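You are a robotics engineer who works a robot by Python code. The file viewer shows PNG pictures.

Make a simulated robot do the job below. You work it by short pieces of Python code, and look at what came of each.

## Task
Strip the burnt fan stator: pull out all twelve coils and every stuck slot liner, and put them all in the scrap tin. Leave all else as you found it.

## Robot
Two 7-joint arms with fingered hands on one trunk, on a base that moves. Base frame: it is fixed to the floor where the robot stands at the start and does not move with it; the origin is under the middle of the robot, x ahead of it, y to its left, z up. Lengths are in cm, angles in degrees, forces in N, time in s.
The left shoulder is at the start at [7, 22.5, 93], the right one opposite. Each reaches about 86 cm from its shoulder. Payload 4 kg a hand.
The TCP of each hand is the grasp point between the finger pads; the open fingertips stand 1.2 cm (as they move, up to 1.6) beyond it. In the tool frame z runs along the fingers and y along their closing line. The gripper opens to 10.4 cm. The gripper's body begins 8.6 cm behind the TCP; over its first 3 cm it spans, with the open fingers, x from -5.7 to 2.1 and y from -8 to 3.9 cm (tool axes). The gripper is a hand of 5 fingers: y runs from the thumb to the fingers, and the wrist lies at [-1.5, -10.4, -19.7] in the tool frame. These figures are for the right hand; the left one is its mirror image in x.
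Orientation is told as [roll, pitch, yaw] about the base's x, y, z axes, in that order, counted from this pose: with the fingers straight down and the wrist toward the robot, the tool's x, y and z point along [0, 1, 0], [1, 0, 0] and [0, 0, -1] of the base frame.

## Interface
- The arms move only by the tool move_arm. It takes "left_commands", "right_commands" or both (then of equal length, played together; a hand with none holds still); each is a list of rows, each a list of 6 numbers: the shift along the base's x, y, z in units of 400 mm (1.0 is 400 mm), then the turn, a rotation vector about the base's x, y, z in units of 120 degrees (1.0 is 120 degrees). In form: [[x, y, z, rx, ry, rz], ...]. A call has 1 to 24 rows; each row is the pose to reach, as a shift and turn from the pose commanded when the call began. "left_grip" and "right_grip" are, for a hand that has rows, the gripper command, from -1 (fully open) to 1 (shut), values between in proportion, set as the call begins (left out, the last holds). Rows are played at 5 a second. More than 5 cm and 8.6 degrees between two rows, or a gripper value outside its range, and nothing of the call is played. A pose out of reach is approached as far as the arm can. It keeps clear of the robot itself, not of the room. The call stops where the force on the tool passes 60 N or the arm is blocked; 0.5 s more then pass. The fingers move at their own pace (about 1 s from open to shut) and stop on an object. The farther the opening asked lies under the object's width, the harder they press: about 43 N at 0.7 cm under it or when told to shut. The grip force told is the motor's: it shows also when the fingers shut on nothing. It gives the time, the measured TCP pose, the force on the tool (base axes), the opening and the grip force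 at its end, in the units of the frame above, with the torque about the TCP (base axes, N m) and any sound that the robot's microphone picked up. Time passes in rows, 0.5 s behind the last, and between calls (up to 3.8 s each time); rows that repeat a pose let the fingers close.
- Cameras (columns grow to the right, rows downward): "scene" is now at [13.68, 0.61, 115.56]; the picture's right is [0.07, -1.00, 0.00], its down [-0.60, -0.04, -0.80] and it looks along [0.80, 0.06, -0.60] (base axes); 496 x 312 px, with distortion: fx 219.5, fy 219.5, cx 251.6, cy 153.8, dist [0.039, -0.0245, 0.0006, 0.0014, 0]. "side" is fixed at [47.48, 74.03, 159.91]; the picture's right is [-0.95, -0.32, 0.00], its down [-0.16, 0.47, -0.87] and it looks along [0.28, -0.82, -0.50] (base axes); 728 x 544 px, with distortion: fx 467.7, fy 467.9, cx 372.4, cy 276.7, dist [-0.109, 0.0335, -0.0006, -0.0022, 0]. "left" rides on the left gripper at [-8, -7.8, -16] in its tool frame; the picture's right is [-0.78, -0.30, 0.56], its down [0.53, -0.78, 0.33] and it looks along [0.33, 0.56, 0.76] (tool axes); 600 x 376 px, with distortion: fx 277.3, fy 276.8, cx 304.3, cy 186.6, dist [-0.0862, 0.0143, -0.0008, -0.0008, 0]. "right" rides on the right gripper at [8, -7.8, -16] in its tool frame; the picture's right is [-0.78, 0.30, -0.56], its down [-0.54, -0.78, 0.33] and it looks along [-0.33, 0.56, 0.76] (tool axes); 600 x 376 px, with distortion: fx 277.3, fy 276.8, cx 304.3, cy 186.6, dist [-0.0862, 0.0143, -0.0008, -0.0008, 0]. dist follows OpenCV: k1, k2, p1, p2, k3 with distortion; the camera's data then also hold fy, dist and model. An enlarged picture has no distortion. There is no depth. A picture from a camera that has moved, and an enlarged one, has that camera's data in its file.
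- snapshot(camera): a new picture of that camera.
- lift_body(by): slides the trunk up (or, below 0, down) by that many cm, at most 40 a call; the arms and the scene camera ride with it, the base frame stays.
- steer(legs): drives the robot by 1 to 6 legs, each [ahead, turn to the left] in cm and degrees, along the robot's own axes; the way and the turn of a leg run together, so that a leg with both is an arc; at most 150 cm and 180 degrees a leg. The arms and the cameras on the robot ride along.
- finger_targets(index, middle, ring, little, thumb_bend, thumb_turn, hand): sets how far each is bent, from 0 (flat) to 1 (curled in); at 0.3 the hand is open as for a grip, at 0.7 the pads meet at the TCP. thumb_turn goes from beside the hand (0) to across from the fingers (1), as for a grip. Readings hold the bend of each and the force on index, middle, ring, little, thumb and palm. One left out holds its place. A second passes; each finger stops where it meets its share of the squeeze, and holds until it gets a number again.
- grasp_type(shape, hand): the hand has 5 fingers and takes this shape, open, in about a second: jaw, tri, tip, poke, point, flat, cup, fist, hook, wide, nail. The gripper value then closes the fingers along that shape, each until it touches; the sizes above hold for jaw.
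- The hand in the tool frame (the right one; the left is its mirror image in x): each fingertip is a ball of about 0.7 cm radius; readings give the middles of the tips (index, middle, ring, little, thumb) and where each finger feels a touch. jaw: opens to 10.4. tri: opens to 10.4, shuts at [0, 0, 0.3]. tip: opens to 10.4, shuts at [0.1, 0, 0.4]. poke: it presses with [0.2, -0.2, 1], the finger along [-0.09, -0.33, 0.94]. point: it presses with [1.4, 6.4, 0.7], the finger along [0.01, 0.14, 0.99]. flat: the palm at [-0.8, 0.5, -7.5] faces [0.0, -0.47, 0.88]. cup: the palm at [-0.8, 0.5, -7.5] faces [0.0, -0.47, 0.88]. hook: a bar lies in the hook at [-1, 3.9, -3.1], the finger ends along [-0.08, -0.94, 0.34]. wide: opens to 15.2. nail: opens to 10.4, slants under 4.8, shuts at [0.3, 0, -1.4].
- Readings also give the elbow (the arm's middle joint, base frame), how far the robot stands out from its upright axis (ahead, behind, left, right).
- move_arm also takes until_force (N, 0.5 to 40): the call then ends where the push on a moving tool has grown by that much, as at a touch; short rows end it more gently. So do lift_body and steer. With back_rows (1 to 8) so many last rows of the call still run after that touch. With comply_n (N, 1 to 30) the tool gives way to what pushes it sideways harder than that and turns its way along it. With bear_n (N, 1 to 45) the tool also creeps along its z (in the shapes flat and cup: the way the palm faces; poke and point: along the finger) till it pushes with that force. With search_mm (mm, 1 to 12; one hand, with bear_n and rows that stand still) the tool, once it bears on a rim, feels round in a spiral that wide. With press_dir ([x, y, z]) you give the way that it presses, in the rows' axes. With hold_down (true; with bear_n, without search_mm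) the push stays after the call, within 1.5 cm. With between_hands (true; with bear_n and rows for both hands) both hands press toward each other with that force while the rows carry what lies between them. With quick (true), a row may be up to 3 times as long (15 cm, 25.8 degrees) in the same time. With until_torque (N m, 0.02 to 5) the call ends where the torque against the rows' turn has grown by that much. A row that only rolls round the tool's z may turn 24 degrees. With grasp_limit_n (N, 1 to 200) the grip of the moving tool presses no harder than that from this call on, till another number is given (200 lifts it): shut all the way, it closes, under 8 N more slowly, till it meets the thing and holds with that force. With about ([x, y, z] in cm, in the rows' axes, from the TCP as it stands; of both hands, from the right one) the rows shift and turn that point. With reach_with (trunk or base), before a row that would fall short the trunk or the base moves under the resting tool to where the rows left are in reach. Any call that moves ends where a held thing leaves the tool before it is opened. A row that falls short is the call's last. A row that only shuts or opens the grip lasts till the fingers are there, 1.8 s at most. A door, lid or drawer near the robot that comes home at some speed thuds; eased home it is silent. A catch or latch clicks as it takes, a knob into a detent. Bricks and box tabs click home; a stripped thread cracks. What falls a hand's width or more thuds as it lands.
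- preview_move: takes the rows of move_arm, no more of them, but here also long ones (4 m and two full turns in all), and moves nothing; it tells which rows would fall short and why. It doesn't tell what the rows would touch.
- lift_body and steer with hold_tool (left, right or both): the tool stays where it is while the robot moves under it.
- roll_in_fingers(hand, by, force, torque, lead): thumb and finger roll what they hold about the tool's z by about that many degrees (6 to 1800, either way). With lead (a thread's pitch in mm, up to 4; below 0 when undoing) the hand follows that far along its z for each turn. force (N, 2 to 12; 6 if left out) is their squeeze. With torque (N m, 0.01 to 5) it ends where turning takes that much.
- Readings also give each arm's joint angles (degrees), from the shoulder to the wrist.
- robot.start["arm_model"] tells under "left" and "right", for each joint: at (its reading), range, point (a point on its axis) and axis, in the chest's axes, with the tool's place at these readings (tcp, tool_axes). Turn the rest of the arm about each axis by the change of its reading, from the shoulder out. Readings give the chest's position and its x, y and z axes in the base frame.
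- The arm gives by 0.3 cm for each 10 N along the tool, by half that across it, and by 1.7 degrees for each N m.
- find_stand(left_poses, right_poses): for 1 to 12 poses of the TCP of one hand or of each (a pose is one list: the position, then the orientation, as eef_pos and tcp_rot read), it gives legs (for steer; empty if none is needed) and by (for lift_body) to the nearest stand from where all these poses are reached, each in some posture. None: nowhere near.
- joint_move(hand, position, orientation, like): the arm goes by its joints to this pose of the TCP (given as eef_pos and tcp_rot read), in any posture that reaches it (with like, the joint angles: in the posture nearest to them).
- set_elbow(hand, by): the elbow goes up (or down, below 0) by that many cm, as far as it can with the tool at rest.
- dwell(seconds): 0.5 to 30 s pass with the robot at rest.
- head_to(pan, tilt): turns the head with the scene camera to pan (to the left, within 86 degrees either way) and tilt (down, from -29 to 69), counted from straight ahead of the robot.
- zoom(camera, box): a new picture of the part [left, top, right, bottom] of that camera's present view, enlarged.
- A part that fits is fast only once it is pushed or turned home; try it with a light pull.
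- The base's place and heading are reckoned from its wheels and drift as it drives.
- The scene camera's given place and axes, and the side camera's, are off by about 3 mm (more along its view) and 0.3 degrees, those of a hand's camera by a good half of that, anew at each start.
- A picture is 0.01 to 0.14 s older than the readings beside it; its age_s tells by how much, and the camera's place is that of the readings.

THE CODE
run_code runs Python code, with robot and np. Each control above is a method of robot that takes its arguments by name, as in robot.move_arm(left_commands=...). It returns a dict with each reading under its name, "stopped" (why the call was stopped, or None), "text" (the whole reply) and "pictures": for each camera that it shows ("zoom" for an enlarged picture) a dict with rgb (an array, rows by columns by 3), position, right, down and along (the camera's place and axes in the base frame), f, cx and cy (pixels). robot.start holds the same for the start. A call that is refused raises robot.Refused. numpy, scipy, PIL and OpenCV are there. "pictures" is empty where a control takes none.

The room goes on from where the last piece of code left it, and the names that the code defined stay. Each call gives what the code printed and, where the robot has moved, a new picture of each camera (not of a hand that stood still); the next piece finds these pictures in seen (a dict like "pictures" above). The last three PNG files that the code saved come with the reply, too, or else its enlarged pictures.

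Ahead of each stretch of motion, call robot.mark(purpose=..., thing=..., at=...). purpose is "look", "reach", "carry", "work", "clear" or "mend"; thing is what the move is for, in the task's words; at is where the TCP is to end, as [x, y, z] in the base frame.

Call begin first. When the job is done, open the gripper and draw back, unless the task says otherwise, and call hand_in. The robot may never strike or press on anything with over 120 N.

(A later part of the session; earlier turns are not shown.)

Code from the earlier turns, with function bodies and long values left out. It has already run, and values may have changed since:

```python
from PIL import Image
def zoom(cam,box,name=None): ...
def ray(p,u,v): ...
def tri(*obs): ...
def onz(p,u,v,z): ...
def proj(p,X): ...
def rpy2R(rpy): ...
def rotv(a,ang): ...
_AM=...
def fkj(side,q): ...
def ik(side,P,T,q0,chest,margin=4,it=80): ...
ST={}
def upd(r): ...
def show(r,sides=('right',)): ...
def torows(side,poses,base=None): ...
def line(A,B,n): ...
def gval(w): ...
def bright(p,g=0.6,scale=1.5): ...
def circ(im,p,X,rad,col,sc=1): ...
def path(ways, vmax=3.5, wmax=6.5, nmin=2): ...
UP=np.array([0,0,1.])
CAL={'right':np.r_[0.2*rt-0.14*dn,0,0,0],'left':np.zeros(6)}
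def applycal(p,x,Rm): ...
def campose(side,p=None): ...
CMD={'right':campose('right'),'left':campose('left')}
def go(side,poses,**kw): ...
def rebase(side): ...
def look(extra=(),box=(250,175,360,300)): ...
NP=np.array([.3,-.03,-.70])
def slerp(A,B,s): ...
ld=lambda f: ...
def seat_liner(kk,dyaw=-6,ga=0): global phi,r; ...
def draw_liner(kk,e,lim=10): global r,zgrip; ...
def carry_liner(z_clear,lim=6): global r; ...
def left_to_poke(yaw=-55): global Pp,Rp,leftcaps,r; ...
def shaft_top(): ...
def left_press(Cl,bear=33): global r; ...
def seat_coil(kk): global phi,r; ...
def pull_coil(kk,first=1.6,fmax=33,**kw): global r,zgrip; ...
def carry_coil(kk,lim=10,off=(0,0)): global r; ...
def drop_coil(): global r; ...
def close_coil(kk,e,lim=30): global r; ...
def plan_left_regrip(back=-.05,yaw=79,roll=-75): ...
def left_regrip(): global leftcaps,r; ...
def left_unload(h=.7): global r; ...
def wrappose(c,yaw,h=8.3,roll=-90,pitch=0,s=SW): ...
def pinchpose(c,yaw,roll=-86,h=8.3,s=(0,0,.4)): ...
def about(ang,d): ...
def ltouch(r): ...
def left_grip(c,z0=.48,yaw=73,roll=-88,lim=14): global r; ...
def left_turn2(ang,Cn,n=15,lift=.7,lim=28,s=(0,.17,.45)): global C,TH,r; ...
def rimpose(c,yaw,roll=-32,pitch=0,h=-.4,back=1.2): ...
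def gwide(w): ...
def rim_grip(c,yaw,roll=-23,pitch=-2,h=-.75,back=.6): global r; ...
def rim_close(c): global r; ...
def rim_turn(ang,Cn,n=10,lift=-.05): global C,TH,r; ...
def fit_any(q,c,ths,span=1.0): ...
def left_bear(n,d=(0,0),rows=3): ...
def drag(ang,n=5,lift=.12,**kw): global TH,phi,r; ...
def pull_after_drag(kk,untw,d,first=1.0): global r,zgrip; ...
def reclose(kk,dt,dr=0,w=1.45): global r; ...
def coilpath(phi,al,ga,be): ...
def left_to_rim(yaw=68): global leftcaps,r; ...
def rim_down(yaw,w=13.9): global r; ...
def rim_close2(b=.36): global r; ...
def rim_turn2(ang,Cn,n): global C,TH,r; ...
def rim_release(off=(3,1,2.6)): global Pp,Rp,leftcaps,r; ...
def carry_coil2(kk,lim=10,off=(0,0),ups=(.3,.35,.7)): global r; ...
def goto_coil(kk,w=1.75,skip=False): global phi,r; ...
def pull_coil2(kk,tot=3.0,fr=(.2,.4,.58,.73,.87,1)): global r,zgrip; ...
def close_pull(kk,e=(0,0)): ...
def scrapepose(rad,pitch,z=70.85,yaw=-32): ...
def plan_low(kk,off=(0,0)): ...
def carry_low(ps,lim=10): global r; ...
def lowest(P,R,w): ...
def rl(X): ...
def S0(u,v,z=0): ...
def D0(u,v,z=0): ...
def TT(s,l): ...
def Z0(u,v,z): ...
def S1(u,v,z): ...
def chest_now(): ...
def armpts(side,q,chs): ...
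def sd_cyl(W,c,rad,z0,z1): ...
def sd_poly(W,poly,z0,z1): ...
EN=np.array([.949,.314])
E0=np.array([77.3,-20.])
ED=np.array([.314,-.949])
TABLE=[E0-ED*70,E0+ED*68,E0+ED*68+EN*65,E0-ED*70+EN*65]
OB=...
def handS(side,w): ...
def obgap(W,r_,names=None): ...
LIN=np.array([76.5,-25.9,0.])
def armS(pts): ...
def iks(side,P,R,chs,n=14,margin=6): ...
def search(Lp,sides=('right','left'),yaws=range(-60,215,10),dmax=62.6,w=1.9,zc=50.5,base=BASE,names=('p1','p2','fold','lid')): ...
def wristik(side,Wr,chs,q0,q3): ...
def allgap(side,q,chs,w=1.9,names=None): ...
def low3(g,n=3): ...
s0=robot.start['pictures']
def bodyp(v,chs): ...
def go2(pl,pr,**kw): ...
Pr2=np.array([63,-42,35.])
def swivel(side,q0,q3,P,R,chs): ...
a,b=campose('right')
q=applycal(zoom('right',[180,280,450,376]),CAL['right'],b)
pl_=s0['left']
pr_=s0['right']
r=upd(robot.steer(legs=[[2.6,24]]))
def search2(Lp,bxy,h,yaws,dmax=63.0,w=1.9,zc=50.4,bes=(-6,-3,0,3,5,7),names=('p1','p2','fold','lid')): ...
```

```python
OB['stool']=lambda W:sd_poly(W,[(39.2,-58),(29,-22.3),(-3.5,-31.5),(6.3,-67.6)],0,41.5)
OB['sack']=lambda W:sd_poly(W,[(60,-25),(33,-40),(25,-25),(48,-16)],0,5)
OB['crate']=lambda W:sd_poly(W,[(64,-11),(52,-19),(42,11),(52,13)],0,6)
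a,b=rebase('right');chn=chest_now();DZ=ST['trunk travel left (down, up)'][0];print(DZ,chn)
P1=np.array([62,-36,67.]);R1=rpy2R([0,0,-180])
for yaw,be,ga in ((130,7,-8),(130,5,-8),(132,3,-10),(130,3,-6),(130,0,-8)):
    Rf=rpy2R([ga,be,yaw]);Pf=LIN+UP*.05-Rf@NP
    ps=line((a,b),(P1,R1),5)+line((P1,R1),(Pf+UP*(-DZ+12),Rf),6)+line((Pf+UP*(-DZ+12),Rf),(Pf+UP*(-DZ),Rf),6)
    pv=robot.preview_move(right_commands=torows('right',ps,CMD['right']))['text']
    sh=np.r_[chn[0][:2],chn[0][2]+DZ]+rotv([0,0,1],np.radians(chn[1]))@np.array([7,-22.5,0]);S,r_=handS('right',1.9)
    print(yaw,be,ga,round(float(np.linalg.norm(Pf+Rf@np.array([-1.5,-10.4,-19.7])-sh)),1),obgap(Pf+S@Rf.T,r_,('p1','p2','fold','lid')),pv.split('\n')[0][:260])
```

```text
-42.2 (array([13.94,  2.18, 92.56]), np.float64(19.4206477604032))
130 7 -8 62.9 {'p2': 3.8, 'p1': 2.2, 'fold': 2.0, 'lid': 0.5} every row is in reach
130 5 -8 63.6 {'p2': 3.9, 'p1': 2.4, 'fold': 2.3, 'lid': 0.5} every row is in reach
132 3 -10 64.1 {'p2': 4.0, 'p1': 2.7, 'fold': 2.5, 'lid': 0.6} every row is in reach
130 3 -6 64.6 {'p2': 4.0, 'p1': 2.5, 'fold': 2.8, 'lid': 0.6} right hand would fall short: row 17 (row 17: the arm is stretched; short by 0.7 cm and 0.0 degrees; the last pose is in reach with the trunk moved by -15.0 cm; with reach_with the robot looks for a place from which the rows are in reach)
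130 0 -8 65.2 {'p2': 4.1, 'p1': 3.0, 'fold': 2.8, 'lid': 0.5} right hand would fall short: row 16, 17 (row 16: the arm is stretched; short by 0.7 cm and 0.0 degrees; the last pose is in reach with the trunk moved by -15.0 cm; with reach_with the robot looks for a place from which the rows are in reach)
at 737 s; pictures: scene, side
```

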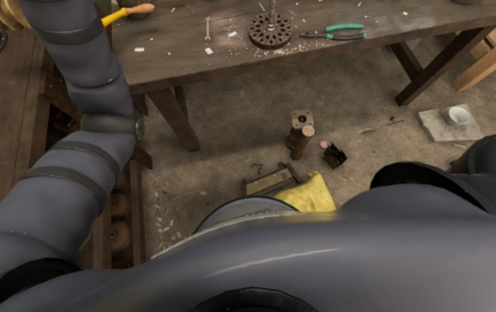

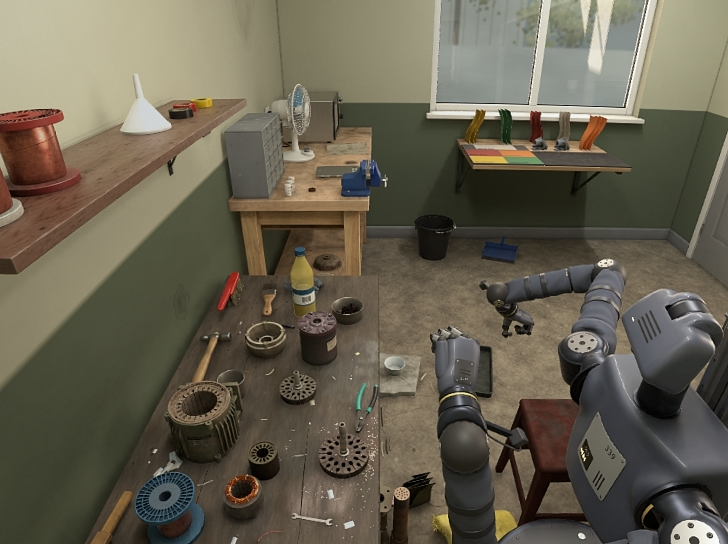

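```python
def simpath(ps,q,chs,w=1.9,verbose=False):
    o={}
    for p_,t_ in ps:
        q,e,pts=ik('right',p_,t_,q,chs,margin=2);g=allgap('right',q,chs,w)
        if verbose: print(p_.round(0),q.round(0).astype(int).tolist(),round(e,2),pts[3].round(0),low3(g))
        for k,v in g.items(): o[k]=min(o.get(k,99),v)
        o['ikerr']=max(o.get('ikerr',0),round(e,2))
    return q,o
def chz(dz): return (chn[0]+UP*dz,chn[1])
Rf=rpy2R([-8,5,130]);Pf=LIN+UP*.05-Rf@NP
P1=np.array([61,-37,66.]);R1=rpy2R([0,0,-175])
psA=path([(a,b),(P1,R1)],vmax=4,wmax=7);q,o=simpath(psA,np.array(ST['right_joint angles']),chn);print('A',len(psA),q.round(0),low3(o,4))
for dz in (-8,-16,-24,-32): print(dz,low3(allgap('right',q,chz(dz))),low3(allgap('left',ST['left_joint angles'],chz(dz),w=6),2))
P1d=P1-UP*32
psB=path([(P1d,R1),(np.array([69,-32,27.]),slerp(R1,Rf,.6)),(Pf+[-.3,-.6,19],Rf)],vmax=3,wmax=6);qB,o=simpath(psB,q,chz(-32),verbose=True)
for dz in (-37,-42.2): print(dz,low3(allgap('right',qB,chz(dz)),4),low3(allgap('left',ST['left_joint angles'],chz(dz),w=6),2))
psC=line((Pf+[-.3,-.6,8.8],Rf),(Pf,Rf),5);qC,o=simpath(psC,qB,chz(-42.2),verbose=True)
```

```text
A 8 [ 109.   85. -122.   92.  -75.  111.   22.] [('ikerr', np.float64(0.02)), ('table', 16.1), ('stool', 26.1), ('p2', 42.6)]
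-8 [('table', 12.2), ('stool', 28.9), ('p2', 35.6)] [('table', 13.5), ('tleg', 18.6)]
-16 [('table', 7.3), ('stool', 24.1), ('p2', 29.0)] [('table', 11.0), ('tleg', 16.4)]
-24 [('table', 6.2), ('stool', 21.1), ('p2', 22.9)] [('table', 9.8), ('rack', 14.1)]
-32 [('table', 6.8), ('stool', 13.1), ('p2', 17.9)] [('table', 8.6), ('rack', 13.6)]
[ 62. -37.  33.] [108, 84, -123, 90, -73, 109, 24] 0.0 [ 44. -46.  61.] [('table', 6.4), ('stool', 13.2), ('p2', 17.0)]
[ 63. -36.  33.] [106, 82, -123, 87, -70, 105, 26] 0.0 [ 45. -45.  61.] [('table', 6.0), ('stool', 13.2), ('p2', 15.7)]
[ 64. -35.  31.] [104, 80, -124, 83, -66, 101, 29] 0.0 [ 46. -45.  61.] [('table', 5.7), ('stool', 13.3), ('p2', 14.0)]
[ 66. -34.  30.] [102, 77, -124, 78, -61, 95, 32] 0.0 [ 47. -44.  61.] [('table', 5.8), ('p2', 11.8), ('stool', 13.3)]
[ 68. -33.  28.] [98, 74, -124, 74, -56, 90, 34] 0.0 [ 49. -42.  61.] [('table', 6.4), ('p2', 9.5), ('p1', 11.9)]
[ 70. -31.  26.] [94, 70, -124, 69, -51, 85, 37] 0.0 [ 50. -41.  60.] [('table', 7.5), ('p2', 7.7), ('p1', 8.9)]
[ 72. -30.  24.] [90, 66, -123, 64, -46, 80, 38] 0.0 [ 52. -40.  59.] [('p1', 6.0), ('p2', 6.5), ('table', 8.7)]
[ 74. -28.  22.] [85, 62, -122, 59, -41, 76, 39] 0.0 [ 53. -38.  58.] [('p1', 4.0), ('p2', 5.7), ('fold', 9.5)]
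[ 75. -27.  20.] [81, 59, -121, 54, -37, 74, 40] 0.0 [ 54. -37.  57.] [('p1', 2.8), ('p2', 5.4), ('fold', 8.2)]
[ 77. -26.  18.] [78, 56, -120, 49, -34, 72, 40] 0.0 [ 55. -35.  56.] [('p1', 1.9), ('p2', 4.9), ('fold', 7.8)]
-37 [('p1', 2.4), ('fold', 4.7), ('p2', 4.9), ('stool', 7.8)] [('table', 7.8), ('tleg', 13.5)]
-42.2 [('p1', 3.0), ('stool', 3.0), ('fold', 3.5), ('p2', 4.9)] [('table', 7.3), ('tleg', 13.1)]
[ 77. -26.   7.] [76, 55, -120, 47, -33, 72, 38] 0.0 [ 55. -35.  44.] [('p1', 2.9), ('fold', 2.9), ('stool', 3.0)]
[ 77. -26.   5.] [73, 52, -119, 43, -32, 72, 36] 0.01 [ 56. -33.  43.] [('fold', 2.5), ('p1', 2.8), ('stool', 2.8)]
[ 77. -26.   3.] [68, 49, -118, 36, -30, 72, 33] 0.01 [ 56. -32.  41.] [('lid', 2.4), ('p1', 2.6), ('fold', 2.6)]
[ 77. -26.   1.] [64, 45, -117, 29, -28, 74, 31] 0.0 [ 56. -30.  39.] [('lid', 1.0), ('p1', 2.5), ('stool', 2.5)]
[ 77. -26.  -1.] [61, 41, -116, 22, -26, 76, 28] 0.01 [ 56. -28.  37.] [('lid', 0.5), ('fold', 2.3), ('stool', 2.3)]
at 737 s; pictures: none, as the robot has not moved
```

```python
a,b=rebase('right');P1=np.array([62,-37,66.]);R1=rpy2R([0,9,-175])
psA=path([(a,b),(P1,R1)],vmax=4,wmax=7);pv=robot.preview_move(right_commands=torows('right',psA,CMD['right']))['text'];print(pv[:60])
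robot.mark(purpose='mend',thing='slot liner',at=list(P1-UP*32))
r=go('right',psA);show(r);print(r['right_joint angles'],r['right_elbow'],r['left_elbow'],r['trunk travel left (down, up)']);chn=chest_now()
gs=[(low3(allgap('right',r['right_joint angles'],chz(dz)),1)+low3(allgap('left',r['left_joint angles'],chz(dz),w=6),1)) for dz in (-8,-16,-24,-32)];print(gs)
if r['stopped'] is None and min(v for g in gs for _,v in g)>4:
    r=upd(robot.lift_body(by=-32));show(r,('left','right'));print(r['right_joint angles'],r['right_elbow'],r['left_elbow'],r['trunk travel left (down, up)'],r['chest position'])
    rebase('left');rebase('right');chn=chest_now()
```

```text
every row is in reach
right fingertips at the last pose, as 
t 739.9 stopped None
  right [61.68, -37.06, 66.06] [-0.2, 9.3, -175.1] F [0.4, 0.0, 0.8] w 1.93 gf 0.1 ff [0.1, 0.1, 0.0, 0.1, 0.1, 0.0]
[66.8, 90.5, -76.1, 98.4, -80.4, 106.4, 23.3] [40.59, -47.32, 92.43] [41.45, 30.59, 76.06] [-42.2, 51.8]
[[('table', 14.6), ('table', 13.5)], [('table', 10.3), ('table', 11.0)], [('table', 8.8), ('table', 9.8)], [('table', 8.9), ('table', 8.6)]]
t 744.2 stopped None
  left [56.57, 5.1, 74.84] [42.3, -59.6, -105.8] F [-0.6, -0.1, -0.5] w 0.0 gf 0.1 ff [0.1, 0.1, 0.1, 0.1, 0.0, 0.0]
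  right [61.66, -37.11, 34.28] [-0.2, 9.3, -175.1] F [0.0, 1.0, -0.6] w 1.93 gf 0.1 ff [0.0, 0.0, 0.0, 0.0, 0.1, 0.0]
[74.6, 90.5, -83.8, 98.3, -80.4, 106.6, 23.2] [40.56, -47.51, 60.69] [41.12, 30.45, 44.25] [-10.2, 83.8] [13.9, 2.14, 60.78]
at 744 s; pictures: scene, right, left, side
```

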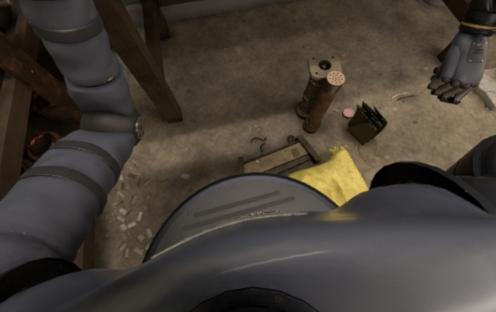

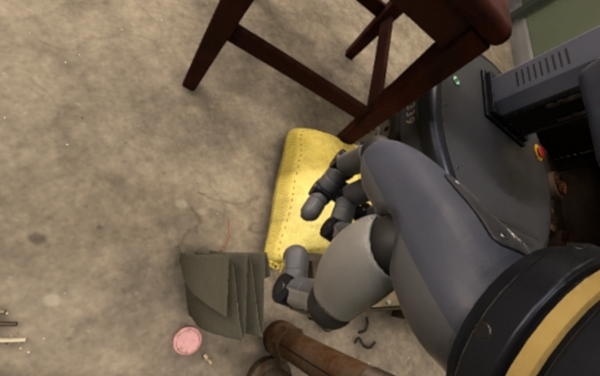

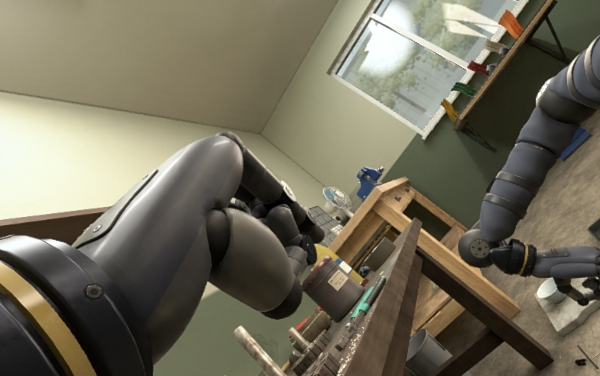

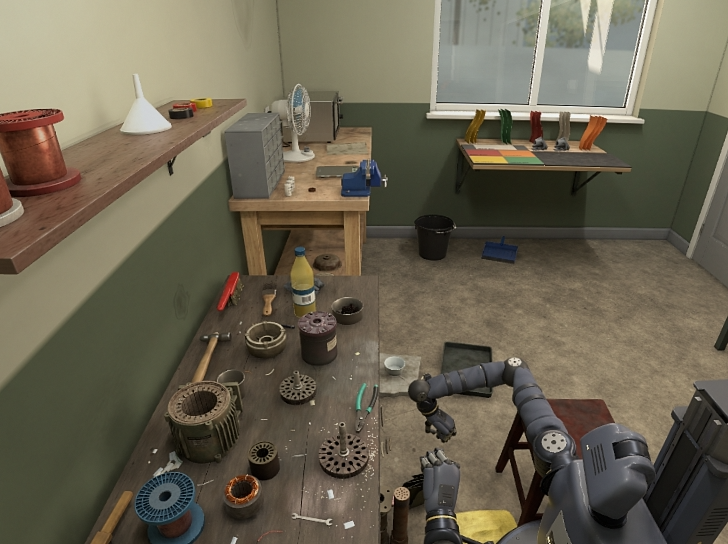

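```python
a,b=campose('right')
zr=zoom('right',[160,240,330,376]);qR=applycal(zr,CAL['right'],b);bright(zr,g=.6,scale=2).save('a.png')
zs=zoom('scene',[296,52,396,146]);qS=applycal(zs,CAL['scene'],np.eye(3));bright(zs,g=.6,scale=2.4).save('b.png')
ims=[]
for q_,sc in ((qR,2),(qS,2.4)):
    im=np.array(bright(q_,g=.6,scale=sc))
    for X in ([76.8,-24.9,.3],[76.2,-26.85,.3],[75.33,-30.73,1.4],[68.44,-15.77,28.6],[70.36,-28.12,12.9],[71.74,-30.15,12.9],[59.88,-32.86,15.2],[62.69,-36.69,15.15],[73.39,-17.27,25.6]): circ(im,q_,np.array(X),.12,(255,0,0),sc)
    ims.append(im)
Image.fromarray(ims[0]).save('a.png');Image.fromarray(ims[1]).save('b.png')
bright(zoom('left',[320,200,600,376]),g=.5,scale=1.8).save('c.png')
```

```text
at 744 s; pictures: a.png, b.png, c.png
```

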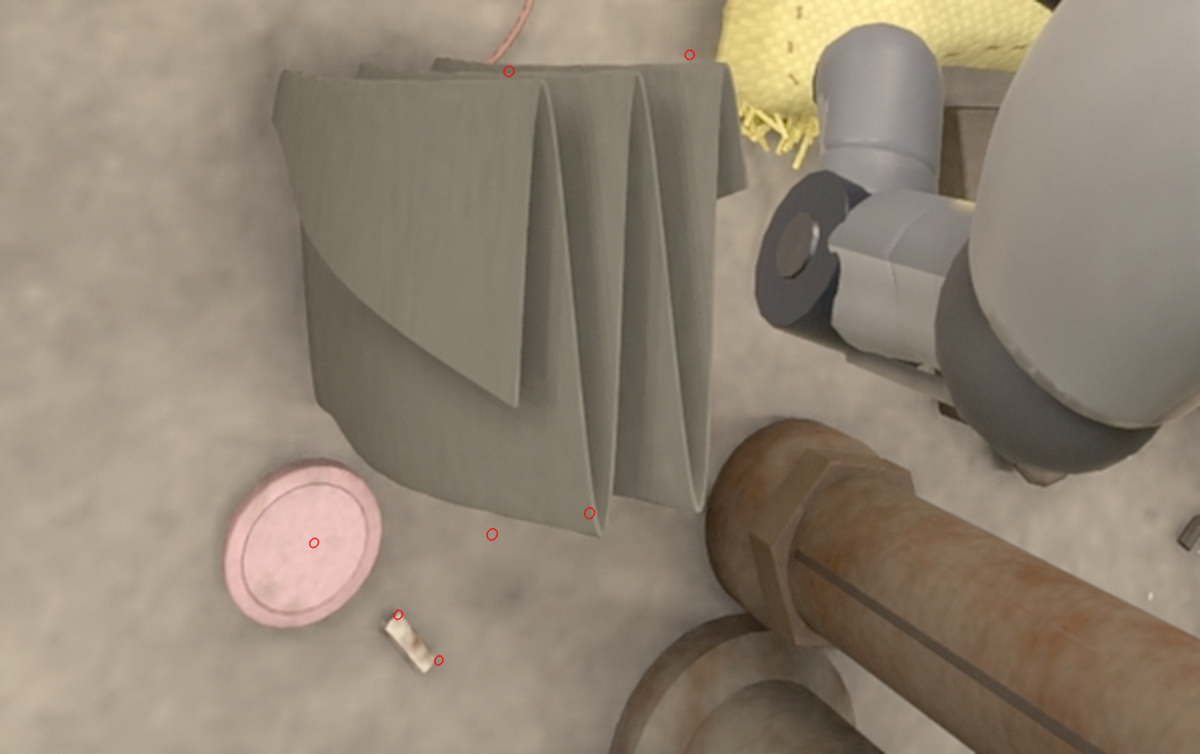

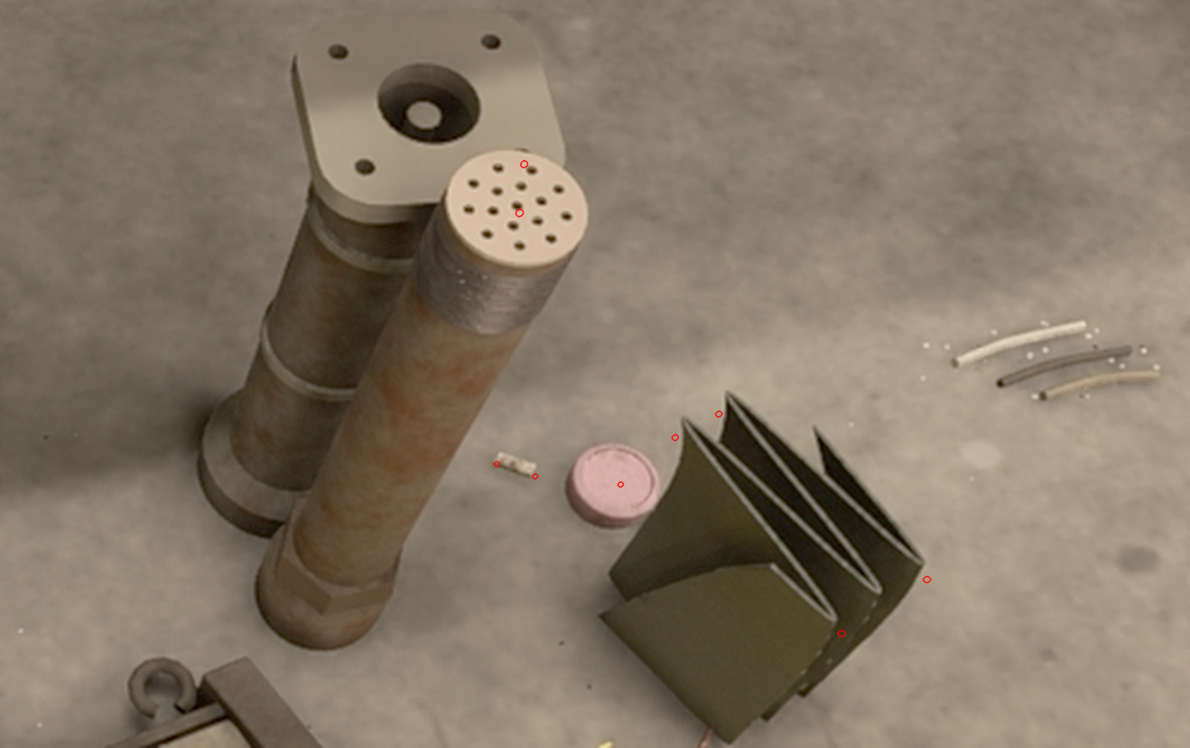

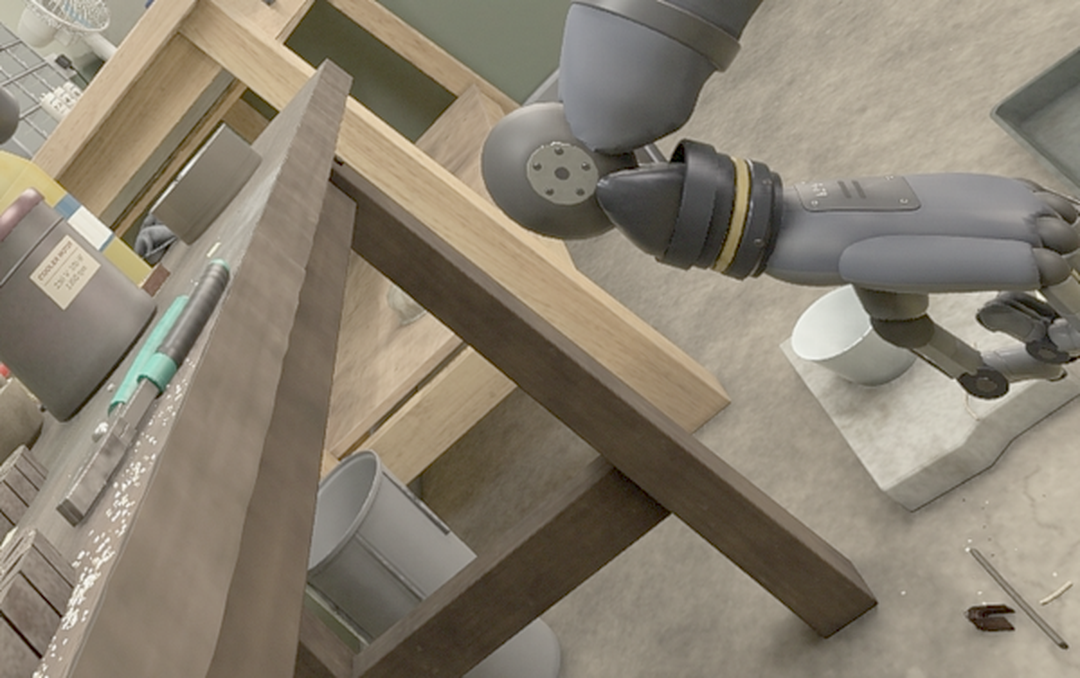

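```python
def TR(rr,ss): return tri((qR,rr[0]/2,rr[1]/2),(qS,ss[0]/2.4,ss[1]/2.4))
print('tipA',TR((698,512),(684,418)),'tipB',TR((600,536),(728,392)),'tipC',TR((517,406),(815,427)))
print('nA',TR((724,64),(836,621)),'nB',TR((638,74),(880,591)),'nC',TR((543,80),(924,563)))
print('lid',TR((303,546),(614,479)),'liner',TR((393,621),(535,470)),TR((429,667),(498,458)))
print('liner on z',[onz(qR,u/2,v/2,.4).round(2) for u,v in [(384,627),(401,616),(436,659),(423,673)]])
print('base',onz(qR,275/2,120/2,0).round(1),onz(qR,317/2,402/2,0).round(1),onz(qS,610/2.4,575/2.4,0).round(1),onz(qS,730/2.4,742/2.4,0).round(1))
al,bl=campose('left');qL=applycal(zoom('left',[320,200,600,376]),CAL['left'],bl);print(al,qL['position'])
ft=[onz(qL,u/1.8,v/1.8,0) for u,v in [(825,637),(877,604)]];print('leg foot',np.round(ft,1))
def onplane(p,u,v,X0,n):
    o,d=ray(p,u,v);return o+d*((X0-o)@n)/(d@n)
for u,v in [(352,242),(352,205),(333,180),(348,80),(327,62)]:
    X=onplane(qL,u/1.8,v/1.8,ft[0],np.r_[ED,0]);print((u,v),X.round(1),round(float((X[:2]-E0)@EN),1))
for u,v in [(305,350),(255,450),(215,640)]:
    print('edge',onplane(qL,u/1.8,v/1.8,np.r_[E0,0],np.r_[EN,0]).round(1))
for u,v in [(330,380),(308,560),(296,670)]:
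    print('apron',[onplane(qL,u/1.8,v/1.8,np.r_[E0+EN*d_,0],np.r_[EN,0]).round(1).tolist() for d_ in (4,8)])
```

```text
tipA (array([ 69.01, -27.  ,  16.2 ]), [0.01, 0.01]) tipB (array([ 70.43, -28.98,  16.2 ]), [0.01, 0.01]) tipC (array([ 68.93, -32.4 ,  16.25]), [0.01, 0.01])
nA (array([ 59.81, -32.19,  16.19]), [0.02, 0.02]) nB (array([ 61.25, -34.07,  16.29]), [0.03, 0.03]) nC (array([ 62.65, -36.03,  16.3 ]), [0.08, 0.08])
lid (array([ 75.71, -30.73,   0.97]), [0.13, 0.13]) liner (array([ 76.41, -26.88,   0.43]), [0.02, 0.02]) (array([ 77.08, -25.04,   0.33]), [0.01, 0.01])
liner on z [array([ 76.64, -27.04,   0.4 ]), array([ 76.19, -26.74,   0.4 ]), array([ 76.79, -25.  ,   0.4 ]), array([ 77.26, -25.15,   0.4 ])]
base [ 65.9 -38.9   0. ] [ 72.2 -32.7   0. ] [ 70.8 -30.5   0. ] [ 61.9 -35.6  -0. ]
[56.73798214  5.13769395 74.81104486] [43.51562098 18.9249986  71.18675331]
leg foot [[108.9 -73.4   0. ]
 [103.5 -74.9   0. ]]
(352, 242) [108.4 -73.5  51.2] 12.7
(352, 205) [105.3 -74.6  53.7] 9.4
(333, 180) [104.5 -74.8  56.8] 8.6
(348, 80) [ 95.2 -77.9  62.4] -1.2
(327, 62) [ 95.  -78.   65.2] -1.4
edge [ 77.1 -19.3  60.7]
edge [73.7 -9.2 61.9]
edge [70.6  0.2 61.7]
apron [[83.6, -26.2, 56.8], [90.3, -33.8, 54.4]]
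apron [[78.6, -11.3, 56.8], [84.5, -16.3, 54.4]]
apron [[76.7, -5.6, 56.7], [82.3, -9.7, 54.3]]
at 744 s; pictures: 2740_zoom.png
```

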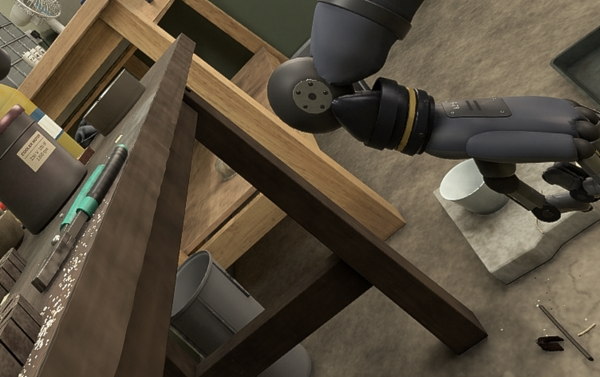

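```python
OB['fold']=lambda W:np.minimum(sd_poly(W,[(70,-28.5),(71.2,-30.3),(72.3,-32.7),(66,-39),(61.7,-35.8),(60.5,-33.3),(66,-28.4)],0,8),sd_poly(W,[(69,-26.9),(70.6,-29),(71.3,-31.5),(64.5,-38),(59.6,-32.2)],8,16.35))
OB['lid']=lambda W:sd_cyl(W,(75.65,-30.7),2.25,0,1.3)
OB['table']=lambda W:np.minimum(sd_poly(W,[t_-EN*1 for t_ in TABLE],60.5,65),sd_poly(W,[t_+EN*6 for t_ in TABLE],53,65))
OB['stool']=lambda W:np.minimum(sd_poly(W,[(39.2,-58),(29,-22.3),(-3.5,-31.5),(6.3,-67.6)],0,20),sd_poly(W,[(38,-57.3),(28.8,-24),(-2.5,-33),(6.6,-66.5)],20,41.3))
LIN=np.array([76.73,-25.98,0.]);chn=chest_now();print(chn)
for o in search2(LIN,chn[0][:2],chn[1],range(115,160,5),dmax=63.7,zc=chn[0][2]-10.2,w=1.7,bes=(3,4,5,6,7)): print(o)
```

```text
(array([13.9 ,  2.14, 60.78]), np.float64(19.426051178866384))
(1.84, 140, 7, -12, 63.6, -0.13, {'p2': 4.4, 'p1': 2.6, 'fold': 2.4, 'lid': 1.0})
(1.8, 135, 7, -8, 63.7, -0.12, {'p2': 4.2, 'p1': 2.2, 'fold': 3.1, 'lid': 0.9})
(1.52, 130, 6, -8, 63.6, -0.06, {'p2': 4.1, 'p1': 2.4, 'fold': 3.3, 'lid': 0.6})
(1.46, 125, 7, -4, 63.6, -0.11, {'p2': 4.0, 'p1': 2.2, 'fold': 2.2, 'lid': 0.5})
(1.18, 120, 6, -4, 63.5, -0.05, {'p2': 4.0, 'p1': 2.4, 'fold': 1.6, 'lid': 0.2})
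(0.92, 115, 4, -4, 63.6, 0.07, {'p2': 4.2, 'p1': 2.2, 'fold': 1.2, 'lid': -0.1})
(0.82, 145, 7, -20, 63.5, -0.18, {'p2': 5.0, 'p1': 3.3, 'fold': 1.3, 'lid': 1.0})
at 744 s; pictures: none, as the robot has not moved
```

```python
Rf=rpy2R([-10,6.5,135]);Pf=LIN+UP*.08-Rf@NP;a,b=rebase('right');OFF=np.array([.8,-1.0,0])
psB=path([(a,b),(np.array([70.5,-32.5,27.]),slerp(b,Rf,.6)),(Pf+OFF+UP*19,Rf)],vmax=3,wmax=6);qB,o=simpath(psB,np.array(ST['right_joint angles']),chn);print(len(psB),low3(o,5))
print([low3(allgap('right',qB,chz(dz)),3) for dz in (-5,-10.2)])
pv=robot.preview_move(right_commands=torows('right',psB,CMD['right']))['text'];print(pv[:60])
if pv.startswith('every') and min(v for k,v in o.items() if k!='ikerr')>2:
    robot.mark(purpose='mend',thing='slot liner',at=list(Pf))
    r=go('right',psB,grip=gval(1.8));show(r);print(r['right_joint angles'],r['right_elbow'],r['trunk travel left (down, up)']);chn=chest_now();DZ=r['trunk travel left (down, up)'][0]
    gs=[low3(allgap('right',r['right_joint angles'],chz(dz)),3) for dz in (DZ/2,DZ)];print(gs)
    a,b=campose('right');qR=applycal(robot.snapshot(camera='right')['pictures']['right'],CAL['right'],b);im=np.array(bright(qR,g=.6,scale=2))
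    for X in ([77.06,-25.06,.4],[76.41,-26.88,.4],[69,-27,16.2],[70.43,-28.98,16.2],[68.44,-15.77,28.6]): circ(im,qR,np.array(X),.15,(255,0,0),2)
    Image.fromarray(im).save('a.png')
```

```text
10 [('ikerr', 0), ('p1', 2.5), ('fold', 5.7), ('p2', 6.1), ('table', 7.5)]
[[('p1', 2.9), ('fold', 4.2), ('p2', 6.1)], [('fold', 2.9), ('stool', 3.4), ('p1', 3.5)]]
every row is in reach
right fingertips at the last pose, as 
t 746.7 stopped None
  right [77.91, -26.39, 18.44] [-9.8, 6.4, 135.1] F [0.0, -0.4, -0.8] w 1.84 gf 0.2 ff [0.0, 0.1, 0.0, 0.0, 0.0, 0.0]
[61.4, 54.9, -82.2, 43.7, -60.3, 82.3, 40.3] [53.95, -35.14, 51.2] [-10.2, 83.8]
[[('p1', 2.7), ('fold', 4.4), ('p2', 5.9)], [('fold', 3.1), ('p1', 3.3), ('stool', 3.3)]]
at 747 s; pictures: scene, right, side, a.png
```

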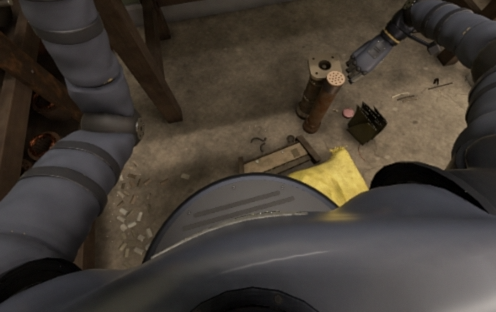

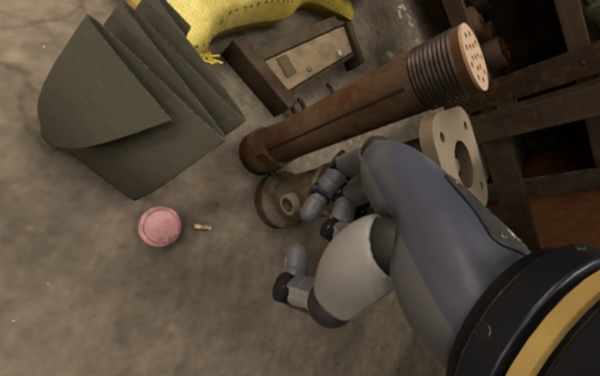

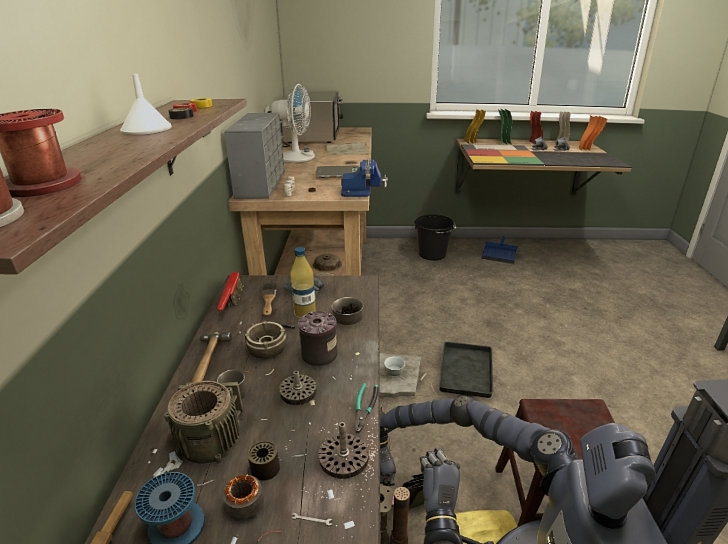

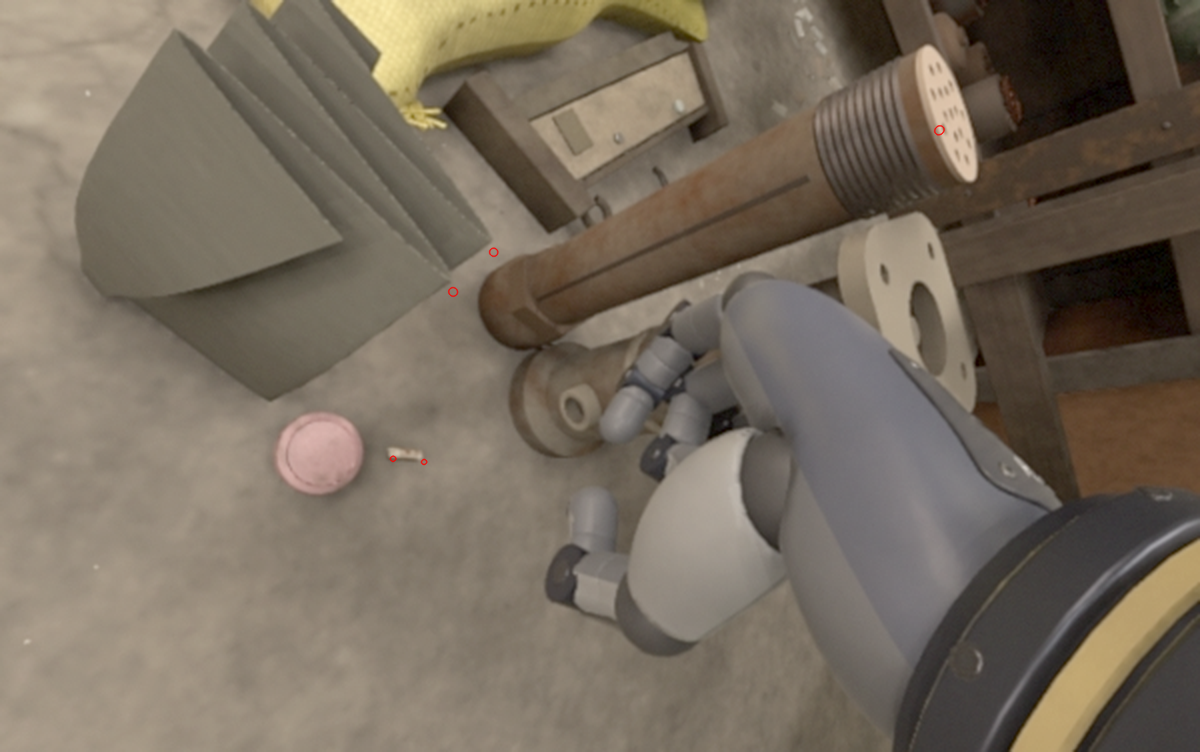

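```python
zn=zoom('right',[245,165,325,235]);qN=applycal(zn,CAL['right'],b);bright(zn,g=.55,scale=1.6).save('a.png')
for z in (3,5,7,9,11,13): print(z,onz(qR,573/2,407/2,z).round(1))
print('p1 base',[onz(qR,u/2,v/2,1).round(1) for u,v in [(510,400),(560,457),(545,350)]])
zl=zoom('right',[180,210,224,244]);qZ=applycal(zl,CAL['right'],b);bright(zl,g=.7,scale=1.6).save('b.png')
```

```text
3 [ 75.9 -14.9   3. ]
5 [ 75.8 -16.4   5. ]
7 [ 75.7 -17.9   7. ]
9 [ 75.7 -19.4   9. ]
11 [ 75.6 -20.9  11. ]
13 [ 75.5 -22.4  13. ]
p1 base [array([ 74.5, -18.5,   1. ]), array([ 79.2, -15.4,   1. ]), array([ 71.5, -14.7,   1. ])]
at 747 s; pictures: a.png, b.png
```

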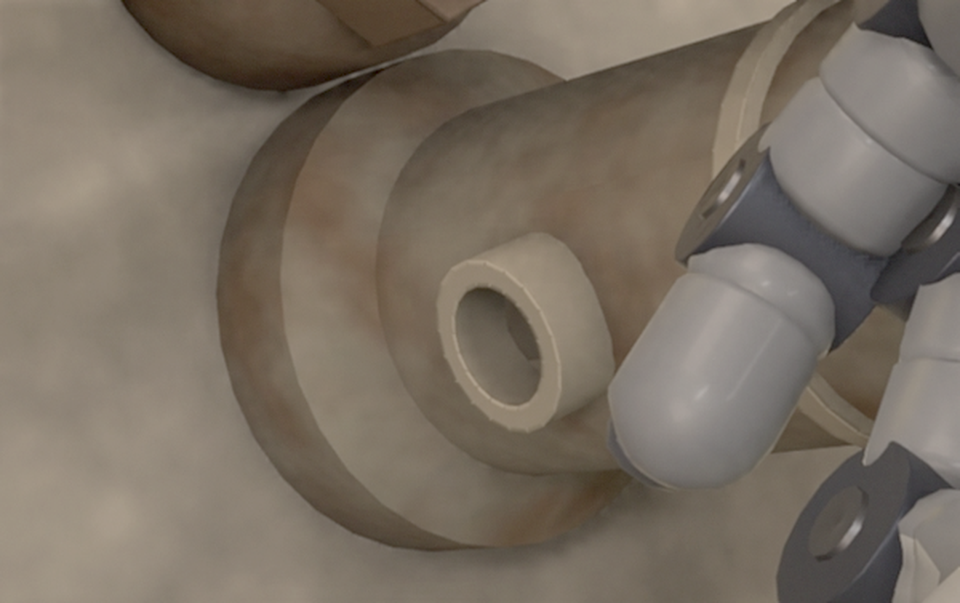

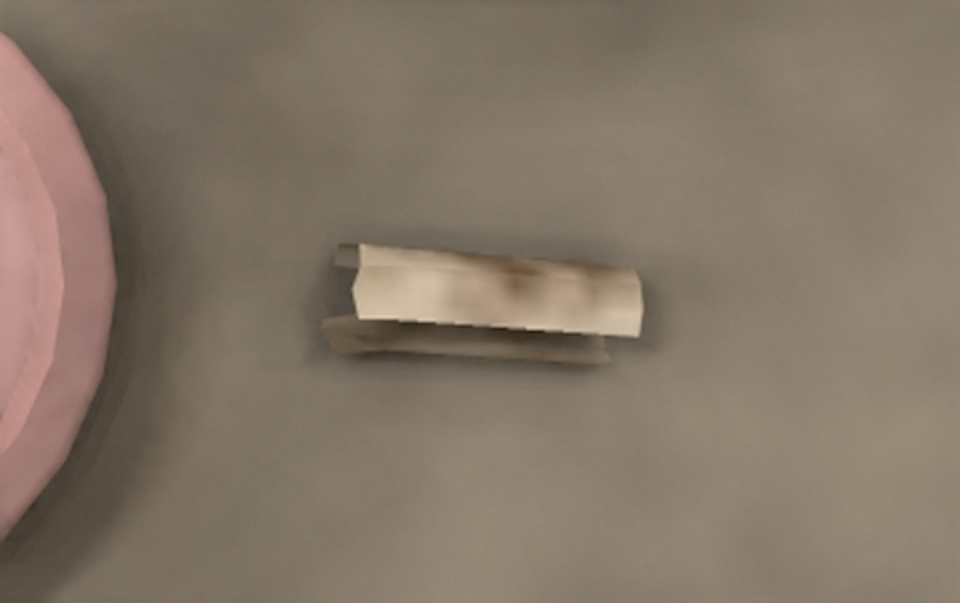

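```python
r=upd(robot.lift_body(by=-10.1));show(r,('left','right'));print(r['right_joint angles'],r['right_elbow'],r['trunk travel left (down, up)'],r['chest position'])
rebase('left');a,b=rebase('right');chn=chest_now();print(a,low3(allgap('right',r['right_joint angles'],chn),4))
pf=applycal(robot.snapshot(camera='right')['pictures']['right'],CAL['right'],b);u=proj(pf,LIN+UP*.3)[0]
zl=zoom('right',[int(u[0]-35),int(u[1]-24),int(u[0]+35),int(u[1]+20)]);qZ2=applycal(zl,CAL['right'],b);bright(zl,g=.7,scale=1.6).save('b.png')
p0=robot.snapshot(camera='scene')['pictures']['scene'];u=proj(p0,LIN+UP*8)[0]
zs=zoom('scene',[int(u[0]-50),int(u[1]-45),int(u[0]+60),int(u[1]+40)]);qS=applycal(zs,CAL['scene'],np.eye(3));bright(zs,g=.6,scale=2).save('a.png')
```

```text
t 748.5 stopped None
  left [56.53, 5.13, 64.72] [42.2, -59.6, -105.7] F [0.4, -0.6, 0.0] w 0.0 gf 0.1 ff [0.0, 0.0, 0.0, 0.1, 0.0, 0.1]
  right [78.01, -26.43, 8.25] [-9.9, 6.4, 135.2] F [-0.3, -0.4, -0.9] w 1.84 gf 0.1 ff [0.1, 0.1, 0.1, 0.1, 0.1, 0.0]
[60.5, 54.8, -80.1, 43.5, -61.7, 82.8, 40.3] [53.78, -35.02, 40.83] [-0.1, 93.9] [13.84, 2.17, 50.73]
[ 77.75512845 -26.52152387   8.28768867] [('fold', 3.0), ('p1', 3.3), ('stool', 3.4), ('p2', 5.9)]
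at 748 s; pictures: scene, right, left, side, b.png, a.png
```

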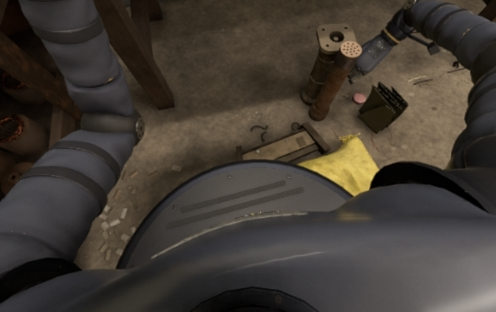

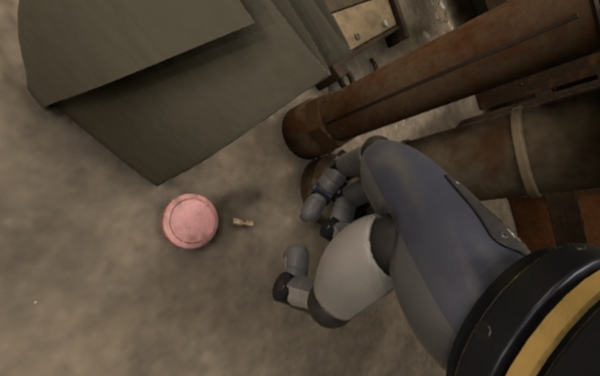

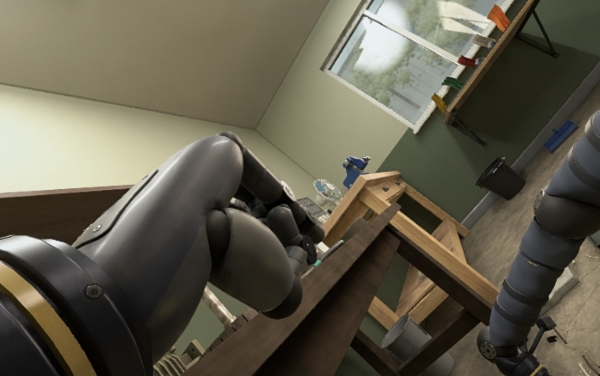

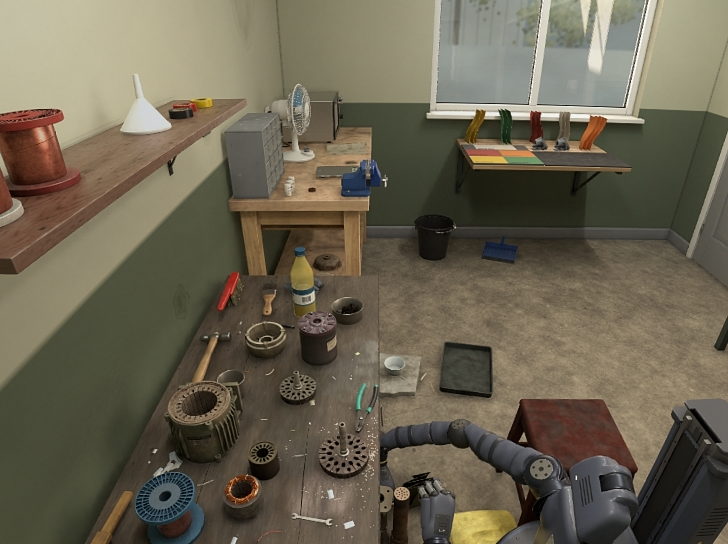

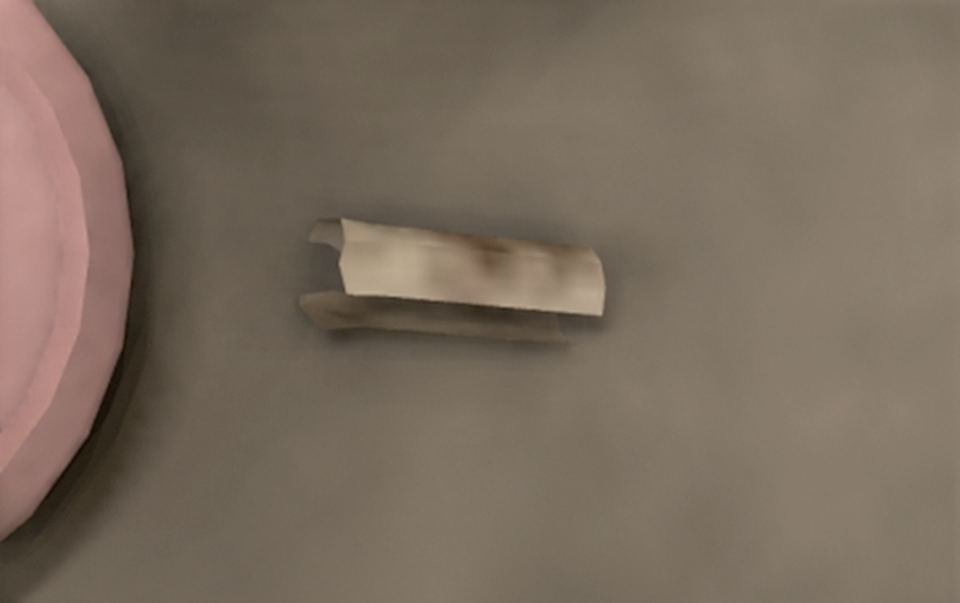

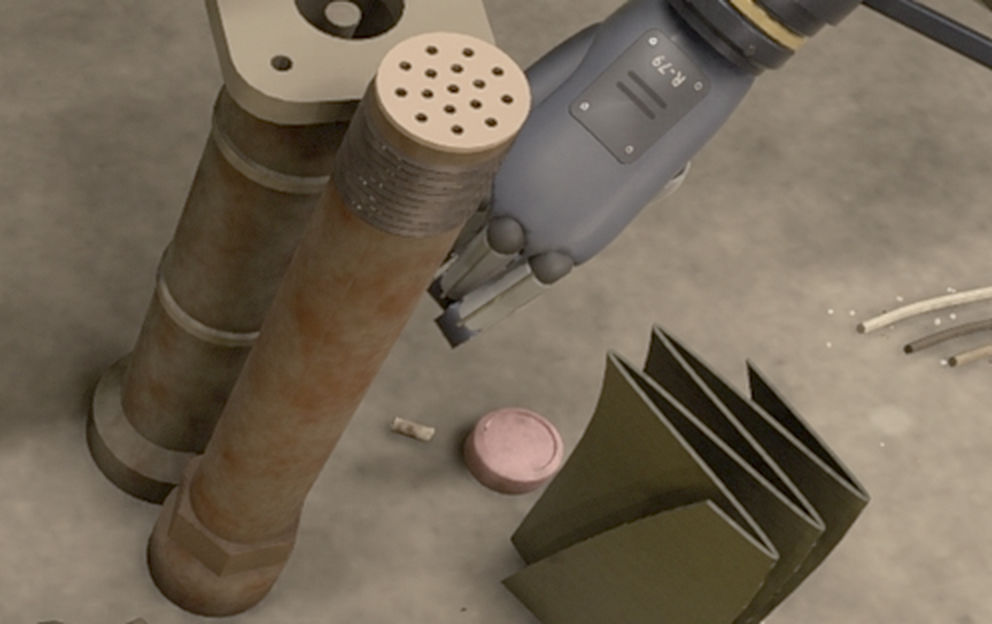

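```python
c2=[(342,219),(346,293),(603,315),(595,250)];c1=[(360,245),(358,318),(640,336),(636,270)]
for (u2,v2),(u1,v1) in zip(c2,c1): print(tri((qZ2,u2/1.6,v2/1.6),(qZ,u1/1.6,v1/1.6)),onz(qZ2,u2/1.6,v2/1.6,.45).round(2))
print('bottom',[onz(qZ2,u/1.6,v/1.6,.02).round(2) for u,v in [(325,330),(570,346),(320,220)]])
print('scene',tri((qZ2,343/1.6,250/1.6),(qS,433/2,432/2)),tri((qZ2,600/1.6,280/1.6),(qS,393/2,421/2)))
print(ST['right_fingertips'][::4])
```

```text
(array([ 75.78, -26.78,   0.15]), [0.03, 0.03]) [ 75.73 -26.93   0.45]
(array([ 76.25, -26.96,   0.34]), [0.03, 0.03]) [ 76.22 -27.01   0.45]
(array([ 76.86, -25.07,   0.31]), [0.03, 0.03]) [ 76.83 -25.15   0.45]
(array([ 76.41, -24.96,   0.18]), [0.02, 0.02]) [ 76.37 -25.11   0.45]
bottom [array([ 7.645e+01, -2.701e+01,  2.000e-02]), array([ 7.701e+01, -2.522e+01,  2.000e-02]), array([ 7.572e+01, -2.688e+01,  2.000e-02])]
scene (array([ 76.12, -26.89,   0.65]), [0.25, 0.25]) (array([ 76.76, -24.97,   0.5 ]), [0.23, 0.23])
[[0.3, 1.68, -1.25], [0.1, -1.67, -1.47]]
at 748 s; pictures: none, as the robot has not moved
```

```python
LIN=np.array([76.38,-26.0,0.]);Rf=rpy2R([-10,5.5,137]);Pf=LIN+UP*.08-Rf@NP;a,b=rebase('right')
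ps=path([(a,b),(Pf+UP*3.5+[.2,-.1,0],Rf),(Pf+UP*.8,Rf)],vmax=1.8);q,o=simpath(ps+[(Pf,Rf)],np.array(ST['right_joint angles']),chn,w=1.8);print(len(ps),q.round(0),low3(o,5))
pv=robot.preview_move(right_commands=torows('right',ps+[(Pf-UP*.2,Rf)],CMD['right']))['text'];print(pv[:200])
if pv.startswith('every'):
    r=go('right',ps+[ps[-1]]);show(r);print(r['right_joint angles'],r['trunk travel left (down, up)'])
    a,b=campose('right');print('NP',(a+b@NP).round(2),[(a+b@np.array(t)).round(2) for t in r['right_fingertips'][::4]])
    look([a+b@NP,(a+b@NP)*[1,1,0]+UP*.2],box=(255,190,345,280))
```

```text
5 [ 54.  39. -80.  17. -60.  83.  24.] [('ikerr', np.float64(0.02)), ('lid', 0.7), ('fold', 2.5), ('p1', 2.6), ('stool', 3.3)]
every row is in reach
right fingertips at the last pose, as now bent (base frame): [[75.2, -24.8, 0.4], [76.9, -25.5, 4.1], [78.0, -24.6, 5.3], [78.7, -23.9, 6.0], [77.7, -27.0, 0.9]]
t 749.9 stopped None
  right [76.73, -25.7, 0.28] [-10.1, 5.4, 137.1] F [0.4, 0.3, -0.3] w 1.84 gf 0.0 ff [0.0, 0.0, 0.0, 0.1, 0.1, 0.1]
[54.2, 42.4, -79.4, 23.0, -60.1, 82.2, 27.0] [-0.1, 93.9]
NP [ 76.33 -25.99   0.93] [array([ 74.98, -24.87,   1.31]), array([ 77.52, -27.01,   1.87])]
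at 750 s; pictures: scene, right, side, a.png
```

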